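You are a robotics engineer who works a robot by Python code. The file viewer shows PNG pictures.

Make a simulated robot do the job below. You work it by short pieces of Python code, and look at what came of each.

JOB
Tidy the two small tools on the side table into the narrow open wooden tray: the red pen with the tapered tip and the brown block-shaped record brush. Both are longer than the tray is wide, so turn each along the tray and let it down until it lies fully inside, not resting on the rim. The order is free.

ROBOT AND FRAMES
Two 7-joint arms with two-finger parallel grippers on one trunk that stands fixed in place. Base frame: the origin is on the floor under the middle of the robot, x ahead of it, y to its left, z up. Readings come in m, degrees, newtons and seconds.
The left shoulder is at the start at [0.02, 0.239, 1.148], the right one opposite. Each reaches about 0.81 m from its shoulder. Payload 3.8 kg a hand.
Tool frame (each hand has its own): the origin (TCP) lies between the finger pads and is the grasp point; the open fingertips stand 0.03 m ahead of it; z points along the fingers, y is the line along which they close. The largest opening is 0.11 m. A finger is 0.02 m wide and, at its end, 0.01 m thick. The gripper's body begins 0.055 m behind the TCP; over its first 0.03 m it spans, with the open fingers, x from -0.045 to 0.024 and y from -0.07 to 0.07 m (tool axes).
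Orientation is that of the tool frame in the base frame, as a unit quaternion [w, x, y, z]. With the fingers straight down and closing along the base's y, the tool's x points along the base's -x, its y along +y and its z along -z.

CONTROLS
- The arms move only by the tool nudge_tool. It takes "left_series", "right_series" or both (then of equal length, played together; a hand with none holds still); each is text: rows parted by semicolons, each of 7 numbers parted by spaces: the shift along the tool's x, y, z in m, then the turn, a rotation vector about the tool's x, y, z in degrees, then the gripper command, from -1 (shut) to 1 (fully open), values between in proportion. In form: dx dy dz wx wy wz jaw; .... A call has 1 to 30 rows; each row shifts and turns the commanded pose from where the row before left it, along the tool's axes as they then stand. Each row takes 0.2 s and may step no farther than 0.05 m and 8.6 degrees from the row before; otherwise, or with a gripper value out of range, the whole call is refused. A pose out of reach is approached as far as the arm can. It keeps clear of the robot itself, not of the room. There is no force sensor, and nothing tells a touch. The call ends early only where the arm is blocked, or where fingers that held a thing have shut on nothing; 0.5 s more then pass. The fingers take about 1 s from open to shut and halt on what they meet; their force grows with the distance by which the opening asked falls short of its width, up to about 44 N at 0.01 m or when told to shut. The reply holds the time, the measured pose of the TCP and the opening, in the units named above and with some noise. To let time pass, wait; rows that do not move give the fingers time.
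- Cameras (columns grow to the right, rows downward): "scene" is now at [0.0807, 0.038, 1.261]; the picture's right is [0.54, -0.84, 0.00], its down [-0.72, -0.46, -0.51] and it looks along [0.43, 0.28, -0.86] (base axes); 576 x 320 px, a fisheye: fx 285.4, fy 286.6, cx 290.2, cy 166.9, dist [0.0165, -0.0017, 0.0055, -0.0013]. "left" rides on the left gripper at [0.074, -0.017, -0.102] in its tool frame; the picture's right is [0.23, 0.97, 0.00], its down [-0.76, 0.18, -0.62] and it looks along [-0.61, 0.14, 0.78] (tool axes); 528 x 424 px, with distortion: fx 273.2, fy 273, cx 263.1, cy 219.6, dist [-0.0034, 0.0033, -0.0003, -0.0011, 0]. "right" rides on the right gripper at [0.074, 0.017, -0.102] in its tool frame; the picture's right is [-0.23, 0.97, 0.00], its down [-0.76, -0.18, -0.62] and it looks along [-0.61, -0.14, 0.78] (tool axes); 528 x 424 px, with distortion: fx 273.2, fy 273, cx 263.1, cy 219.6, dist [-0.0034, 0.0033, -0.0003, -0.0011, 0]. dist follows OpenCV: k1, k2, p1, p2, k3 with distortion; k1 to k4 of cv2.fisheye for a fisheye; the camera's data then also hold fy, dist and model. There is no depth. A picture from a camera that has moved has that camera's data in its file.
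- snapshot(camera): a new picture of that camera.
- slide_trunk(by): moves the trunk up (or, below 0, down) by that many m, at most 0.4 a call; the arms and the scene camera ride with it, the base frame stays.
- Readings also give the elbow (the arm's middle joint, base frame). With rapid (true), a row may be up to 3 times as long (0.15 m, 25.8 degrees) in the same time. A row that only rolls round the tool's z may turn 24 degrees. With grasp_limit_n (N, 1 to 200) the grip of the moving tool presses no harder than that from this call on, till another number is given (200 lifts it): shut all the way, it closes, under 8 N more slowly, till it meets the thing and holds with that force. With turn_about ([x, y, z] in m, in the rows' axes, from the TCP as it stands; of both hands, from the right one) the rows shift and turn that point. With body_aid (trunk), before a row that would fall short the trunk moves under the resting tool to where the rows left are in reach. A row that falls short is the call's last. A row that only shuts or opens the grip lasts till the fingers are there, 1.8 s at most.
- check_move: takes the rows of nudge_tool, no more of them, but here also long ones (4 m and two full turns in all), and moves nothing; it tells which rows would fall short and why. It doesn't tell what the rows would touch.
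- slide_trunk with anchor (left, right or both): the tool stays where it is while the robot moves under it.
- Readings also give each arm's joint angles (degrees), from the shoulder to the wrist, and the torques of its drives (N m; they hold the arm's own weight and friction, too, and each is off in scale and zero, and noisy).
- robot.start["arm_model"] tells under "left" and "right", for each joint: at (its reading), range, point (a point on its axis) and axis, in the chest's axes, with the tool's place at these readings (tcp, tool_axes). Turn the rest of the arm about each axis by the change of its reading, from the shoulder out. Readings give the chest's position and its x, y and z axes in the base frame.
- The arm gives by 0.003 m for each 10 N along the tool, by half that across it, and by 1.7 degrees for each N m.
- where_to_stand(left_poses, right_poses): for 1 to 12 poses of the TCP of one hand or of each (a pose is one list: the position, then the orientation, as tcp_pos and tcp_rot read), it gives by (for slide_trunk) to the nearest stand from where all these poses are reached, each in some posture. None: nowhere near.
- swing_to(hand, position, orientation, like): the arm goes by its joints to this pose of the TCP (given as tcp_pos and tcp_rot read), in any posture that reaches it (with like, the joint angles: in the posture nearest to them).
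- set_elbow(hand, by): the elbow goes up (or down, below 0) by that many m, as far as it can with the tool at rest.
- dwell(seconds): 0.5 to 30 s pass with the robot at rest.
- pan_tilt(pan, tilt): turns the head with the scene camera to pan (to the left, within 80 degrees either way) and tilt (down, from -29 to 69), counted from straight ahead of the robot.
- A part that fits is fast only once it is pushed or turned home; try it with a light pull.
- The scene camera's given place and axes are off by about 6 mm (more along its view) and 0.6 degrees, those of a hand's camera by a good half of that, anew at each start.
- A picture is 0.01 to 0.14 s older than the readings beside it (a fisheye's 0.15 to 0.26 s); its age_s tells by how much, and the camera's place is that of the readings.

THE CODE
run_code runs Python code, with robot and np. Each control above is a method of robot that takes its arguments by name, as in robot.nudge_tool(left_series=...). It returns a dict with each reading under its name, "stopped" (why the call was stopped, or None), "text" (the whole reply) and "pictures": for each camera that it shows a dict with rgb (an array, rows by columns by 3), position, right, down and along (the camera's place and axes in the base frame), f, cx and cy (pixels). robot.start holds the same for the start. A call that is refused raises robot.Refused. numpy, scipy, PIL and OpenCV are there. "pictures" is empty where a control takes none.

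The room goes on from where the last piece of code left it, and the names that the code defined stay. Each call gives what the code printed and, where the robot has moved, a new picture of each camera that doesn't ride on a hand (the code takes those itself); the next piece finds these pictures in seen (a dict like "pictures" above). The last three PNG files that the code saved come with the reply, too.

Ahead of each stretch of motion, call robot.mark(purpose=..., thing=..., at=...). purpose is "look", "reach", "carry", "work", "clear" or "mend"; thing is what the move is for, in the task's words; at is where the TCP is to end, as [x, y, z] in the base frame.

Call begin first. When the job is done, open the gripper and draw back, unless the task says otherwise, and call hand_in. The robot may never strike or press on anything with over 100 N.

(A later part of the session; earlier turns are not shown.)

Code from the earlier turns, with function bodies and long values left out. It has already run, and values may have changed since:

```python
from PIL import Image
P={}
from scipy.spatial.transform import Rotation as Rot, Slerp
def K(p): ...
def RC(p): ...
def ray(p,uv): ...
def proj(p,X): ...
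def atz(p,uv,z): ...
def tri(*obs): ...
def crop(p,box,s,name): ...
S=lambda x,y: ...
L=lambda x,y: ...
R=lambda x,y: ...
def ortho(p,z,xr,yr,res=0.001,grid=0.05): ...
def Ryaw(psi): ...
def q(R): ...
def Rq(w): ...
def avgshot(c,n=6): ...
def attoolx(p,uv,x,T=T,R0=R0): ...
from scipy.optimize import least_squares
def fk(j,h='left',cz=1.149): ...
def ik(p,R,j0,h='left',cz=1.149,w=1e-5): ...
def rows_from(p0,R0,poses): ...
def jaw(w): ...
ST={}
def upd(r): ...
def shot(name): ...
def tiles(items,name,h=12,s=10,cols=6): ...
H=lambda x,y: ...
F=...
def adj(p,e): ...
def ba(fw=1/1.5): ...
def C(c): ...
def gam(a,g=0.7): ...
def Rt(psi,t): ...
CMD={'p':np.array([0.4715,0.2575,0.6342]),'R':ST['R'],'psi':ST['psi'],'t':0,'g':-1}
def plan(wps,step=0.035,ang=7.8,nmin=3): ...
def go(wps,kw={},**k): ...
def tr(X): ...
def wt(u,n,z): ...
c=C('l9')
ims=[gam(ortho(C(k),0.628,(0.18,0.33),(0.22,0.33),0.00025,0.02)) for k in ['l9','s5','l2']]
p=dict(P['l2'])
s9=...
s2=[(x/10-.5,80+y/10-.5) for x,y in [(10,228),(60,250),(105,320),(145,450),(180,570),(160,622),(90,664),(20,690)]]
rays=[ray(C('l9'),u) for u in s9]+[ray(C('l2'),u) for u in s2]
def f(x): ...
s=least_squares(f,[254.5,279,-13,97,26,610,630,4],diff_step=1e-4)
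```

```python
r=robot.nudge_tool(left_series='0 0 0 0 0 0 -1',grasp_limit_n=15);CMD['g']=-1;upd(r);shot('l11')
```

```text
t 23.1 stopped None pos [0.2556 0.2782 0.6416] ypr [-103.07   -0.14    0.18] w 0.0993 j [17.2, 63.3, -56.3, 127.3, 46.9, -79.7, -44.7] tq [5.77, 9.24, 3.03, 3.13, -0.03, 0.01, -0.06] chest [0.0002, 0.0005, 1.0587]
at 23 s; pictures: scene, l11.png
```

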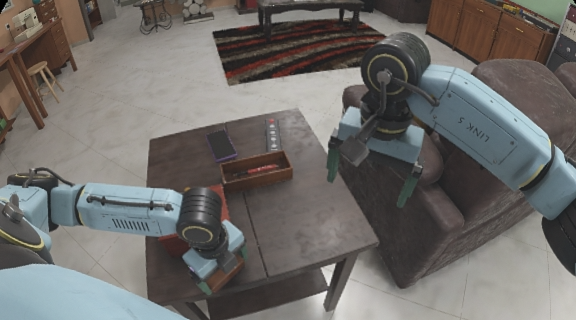

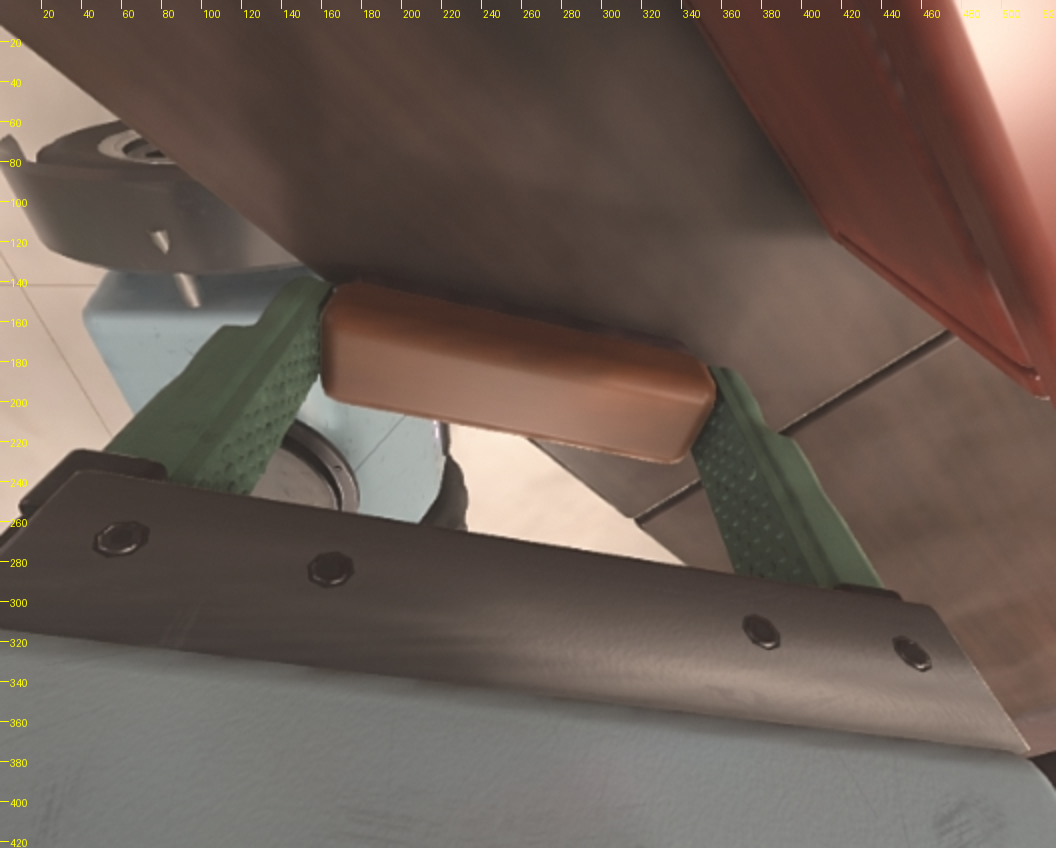

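```python
tg=wt(0,-0.0125,0.646)
robot.mark(purpose='carry',thing='brown block-shaped record brush',at=tg.tolist())
W=[(0.2556,0.277,0.695,-103.3,0,-1),(0.35,0.252,0.742,-112,0,-1),(0.46,0.295,0.738,-125,0,-1),(tg[0],tg[1],0.708,-135.1,0,-1)]
print(plan(W,step=0.035)[1].round(3).tolist())
go(W,step=0.035);shot('l12');print(tr(ST['p']))
```

```text
[[0.255, 0.278, 0.644, -103.3, 0.0, -1.0], [0.255, 0.278, 0.657, -103.3, 0.0, -1.0], [0.255, 0.278, 0.682, -103.3, 0.0, -1.0], [0.258, 0.276, 0.703, -103.494, 0.0, -1.0], [0.278, 0.268, 0.72, -105.2, 0.0, -1.0], [0.308, 0.259, 0.734, -107.99, 0.0, -1.0], [0.34, 0.253, 0.741, -111.041, 0.0, -1.0], [0.368, 0.254, 0.742, -113.868, 0.0, -1.0], [0.395, 0.262, 0.741, -117.047, 0.0, -1.0], [0.423, 0.274, 0.74, -120.393, 0.0, -1.0], [0.449, 0.289, 0.739, -123.637, 0.0, -1.0], [0.472, 0.303, 0.736, -126.574, 0.0, -1.0], [0.494, 0.32, 0.73, -129.367, 0.0, -1.0], [0.513, 0.34, 0.721, -132.044, 0.0, -1.0], [0.528, 0.357, 0.713, -134.101, 0.0, -1.0], [0.535, 0.367, 0.708, -135.1, 0.0, -1.0]]
15 rows
t 26.5 stopped None pos [0.5352 0.3665 0.7052] ypr [-1.3472e+02 -6.0000e-02 -1.5000e-01] w 0.0993 j [54.8, 40.3, -55.2, 64.9, 62.2, -87.7, -117.8] tq [15.06, 6.04, 4.12, 2.34, -0.09, 0.08, -0.03] chest [0.0003, 0.0005, 1.0587]
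err [ 0.0005 -0.0002 -0.0028]
[ 5.000e-01 -1.220e+01  7.052e+02]
at 27 s; pictures: scene, l12.png
```

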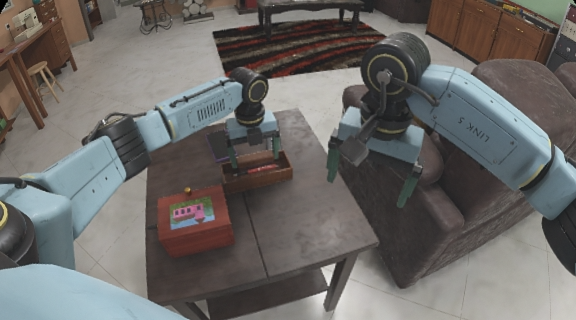

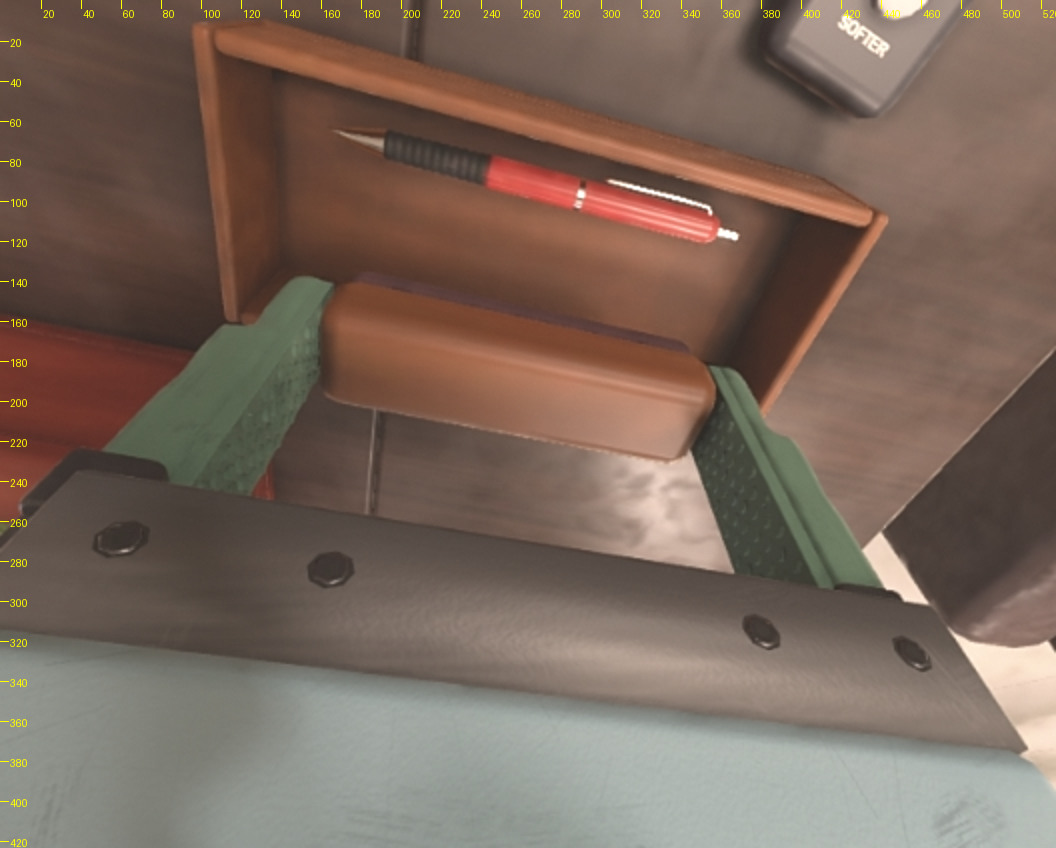

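```python
c=C('l12')
rim=[tr(atz(c,H(*uv),0.646)) for uv in [(193,25),(889,217),(225,323)]]
pe=[tr(atz(c,H(*uv),0.612)) for uv in [(388,160),(490,189),(705,243)]]
print(rim,pe)
assert min(p[1] for p in pe)>6 and rim[2][1]<-36
go([(tg[0],tg[1],0.6472,-135.3,0,-1)],step=0.016);shot('l13');print(tr(ST['p']))
```

```text
[array([-92.1,  39.3, 646. ]), array([ 93.5,  39.2, 646. ]), array([-93.2, -39.5, 646. ])] [array([-51.8,  12.3, 612. ]), array([-18.1,  11.3, 612. ]), array([ 59.2,  11.4, 612. ])]
6 rows
t 28.1 stopped None pos [0.5343 0.3662 0.648 ] ypr [-1.3533e+02 -1.1000e-01 -4.0000e-02] w 0.0993 j [51.5, 36.4, -56.2, 56.7, 60.2, -80.4, -121.6] tq [14.1, 4.79, 3.37, 1.76, -0.09, 0.25, -0.02] chest [0.0001, 0.0004, 1.0587]
err [-0.0004 -0.0005  0.0008]
[ 1.00e-01 -1.31e+01  6.48e+02]
at 28 s; pictures: scene, l13.png
```

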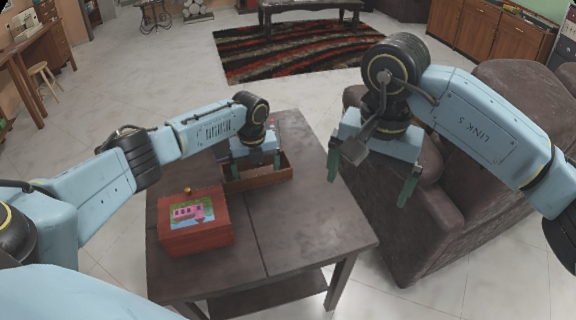

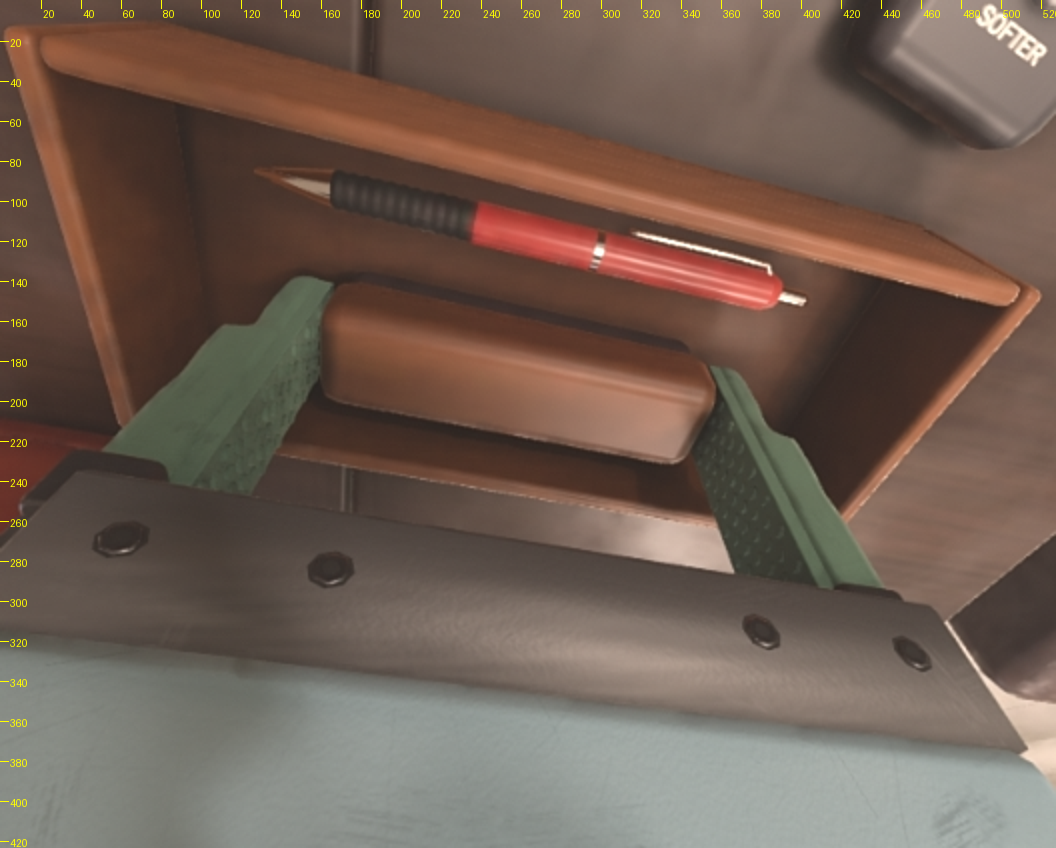

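```python
x,y,z=CMD['p']
robot.mark(purpose='clear',thing='brown block-shaped record brush',at=[x,y,0.79])
r=robot.nudge_tool(left_series='0 0 0 0 0 0 1');CMD['g']=1;upd(r);shot('l14')
assert ST['w']>0.105
go([(x,y,0.79,-135.3,0,1)],step=0.035);shot('l15')
P['s6']=avgshot('scene');crop(P['s6'],(135,95,390,320),4,'a.png')
```

```text
t 28.7 stopped None pos [0.533  0.366  0.6467] ypr [-1.3533e+02 -4.0000e-02  1.1000e-01] w 0.1101 j [51.4, 36.4, -56.1, 56.7, 60.2, -80.2, -121.6] tq [15.73, 5.8, 3.24, 2.59, -0.14, -0.06, -0.01] chest [0.0002, 0.0005, 1.0587]
6 rows
t 30.3 stopped None pos [0.5344 0.3668 0.7905] ypr [-1.3533e+02 -4.0000e-02  1.1000e-01] w 0.1101 j [60.2, 43.4, -52.0, 72.4, 64.5, -98.2, -115.3] tq [15.88, 4.28, 4.3, 2.02, -0.01, -0.03, -0.1] chest [0.0001, 0.0005, 1.0587]
err [-0.0003  0.0001  0.0005]
at 30 s; pictures: scene, l14.png, l15.png, a.png
```

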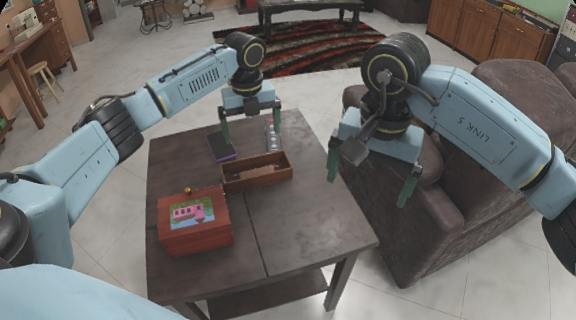

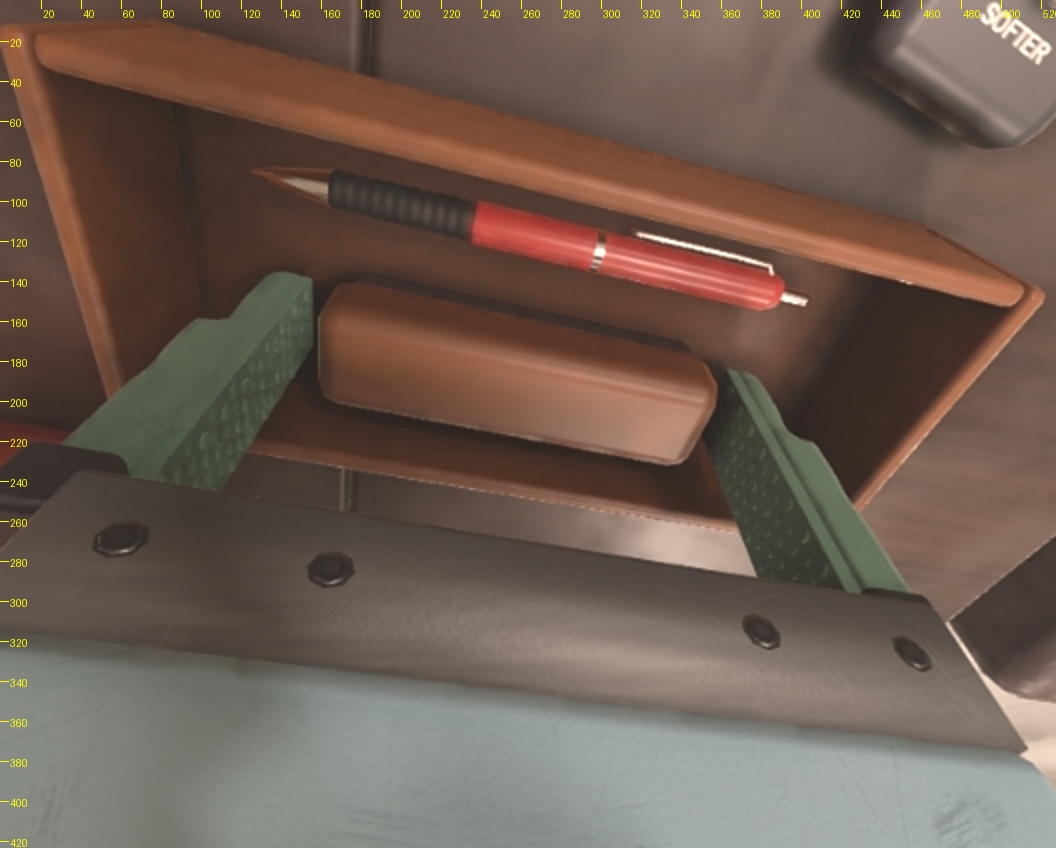

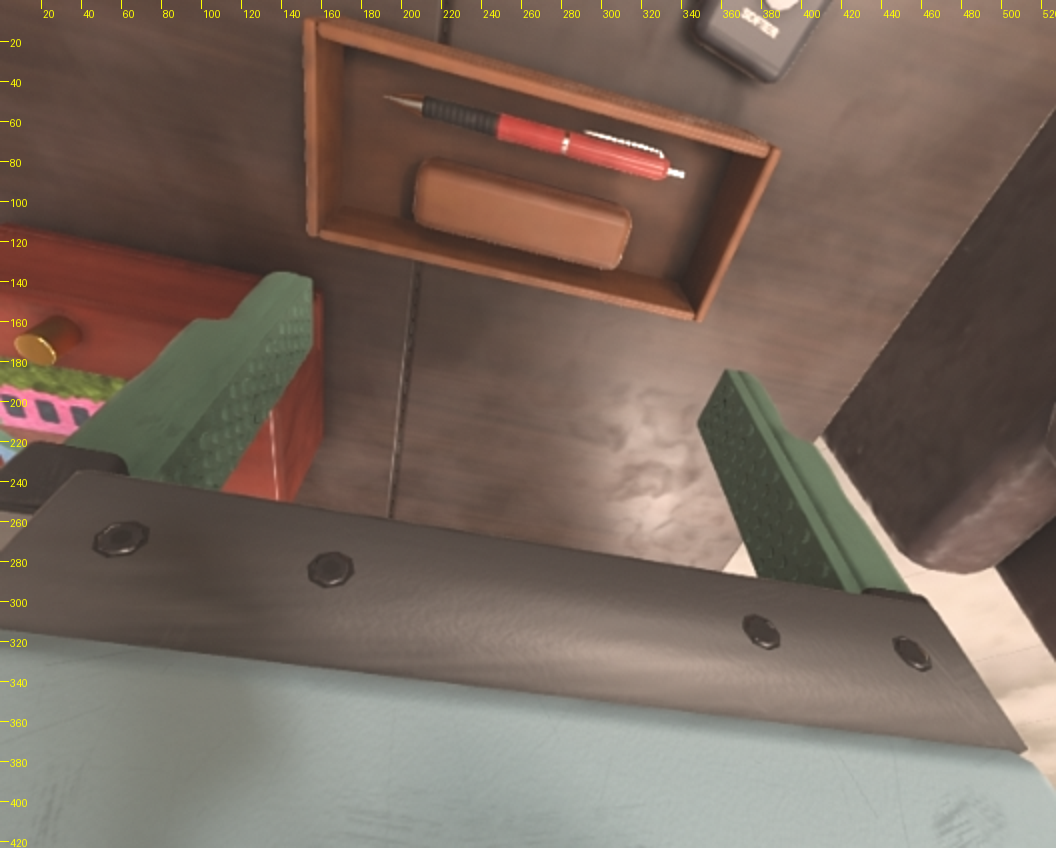

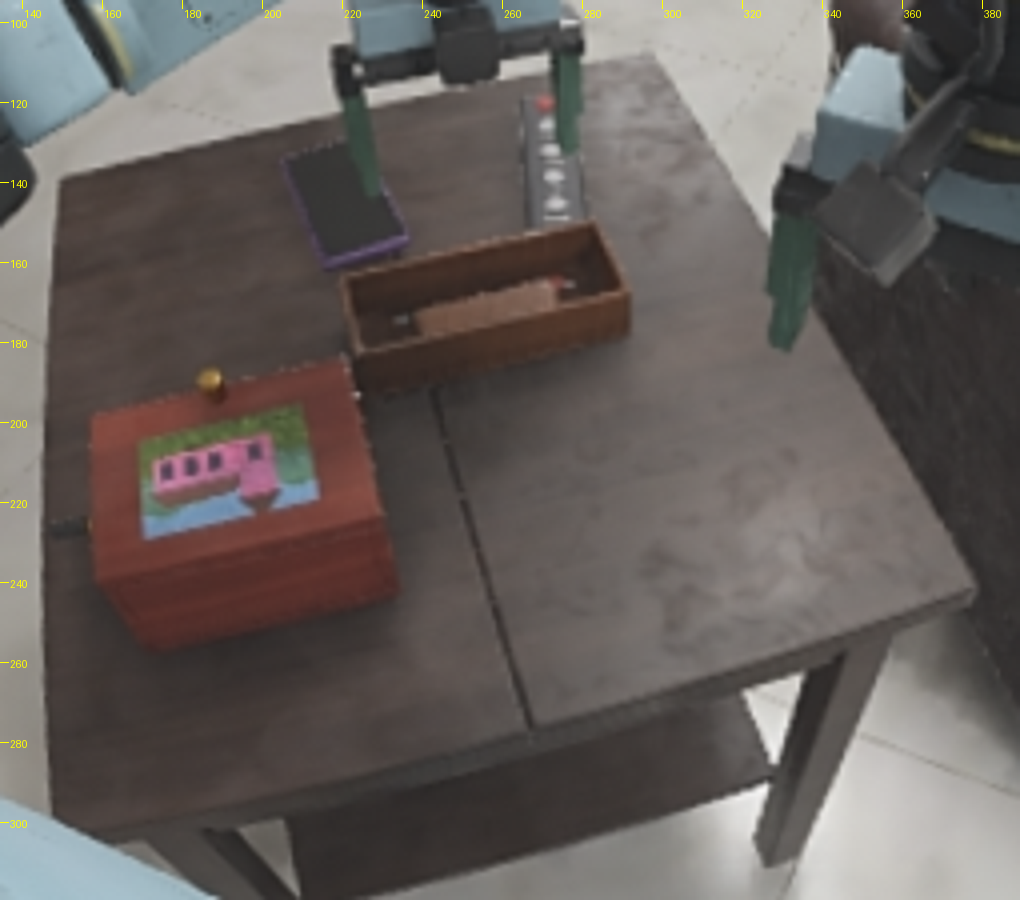

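Request:
hand_in()

```text
Handed in.
```

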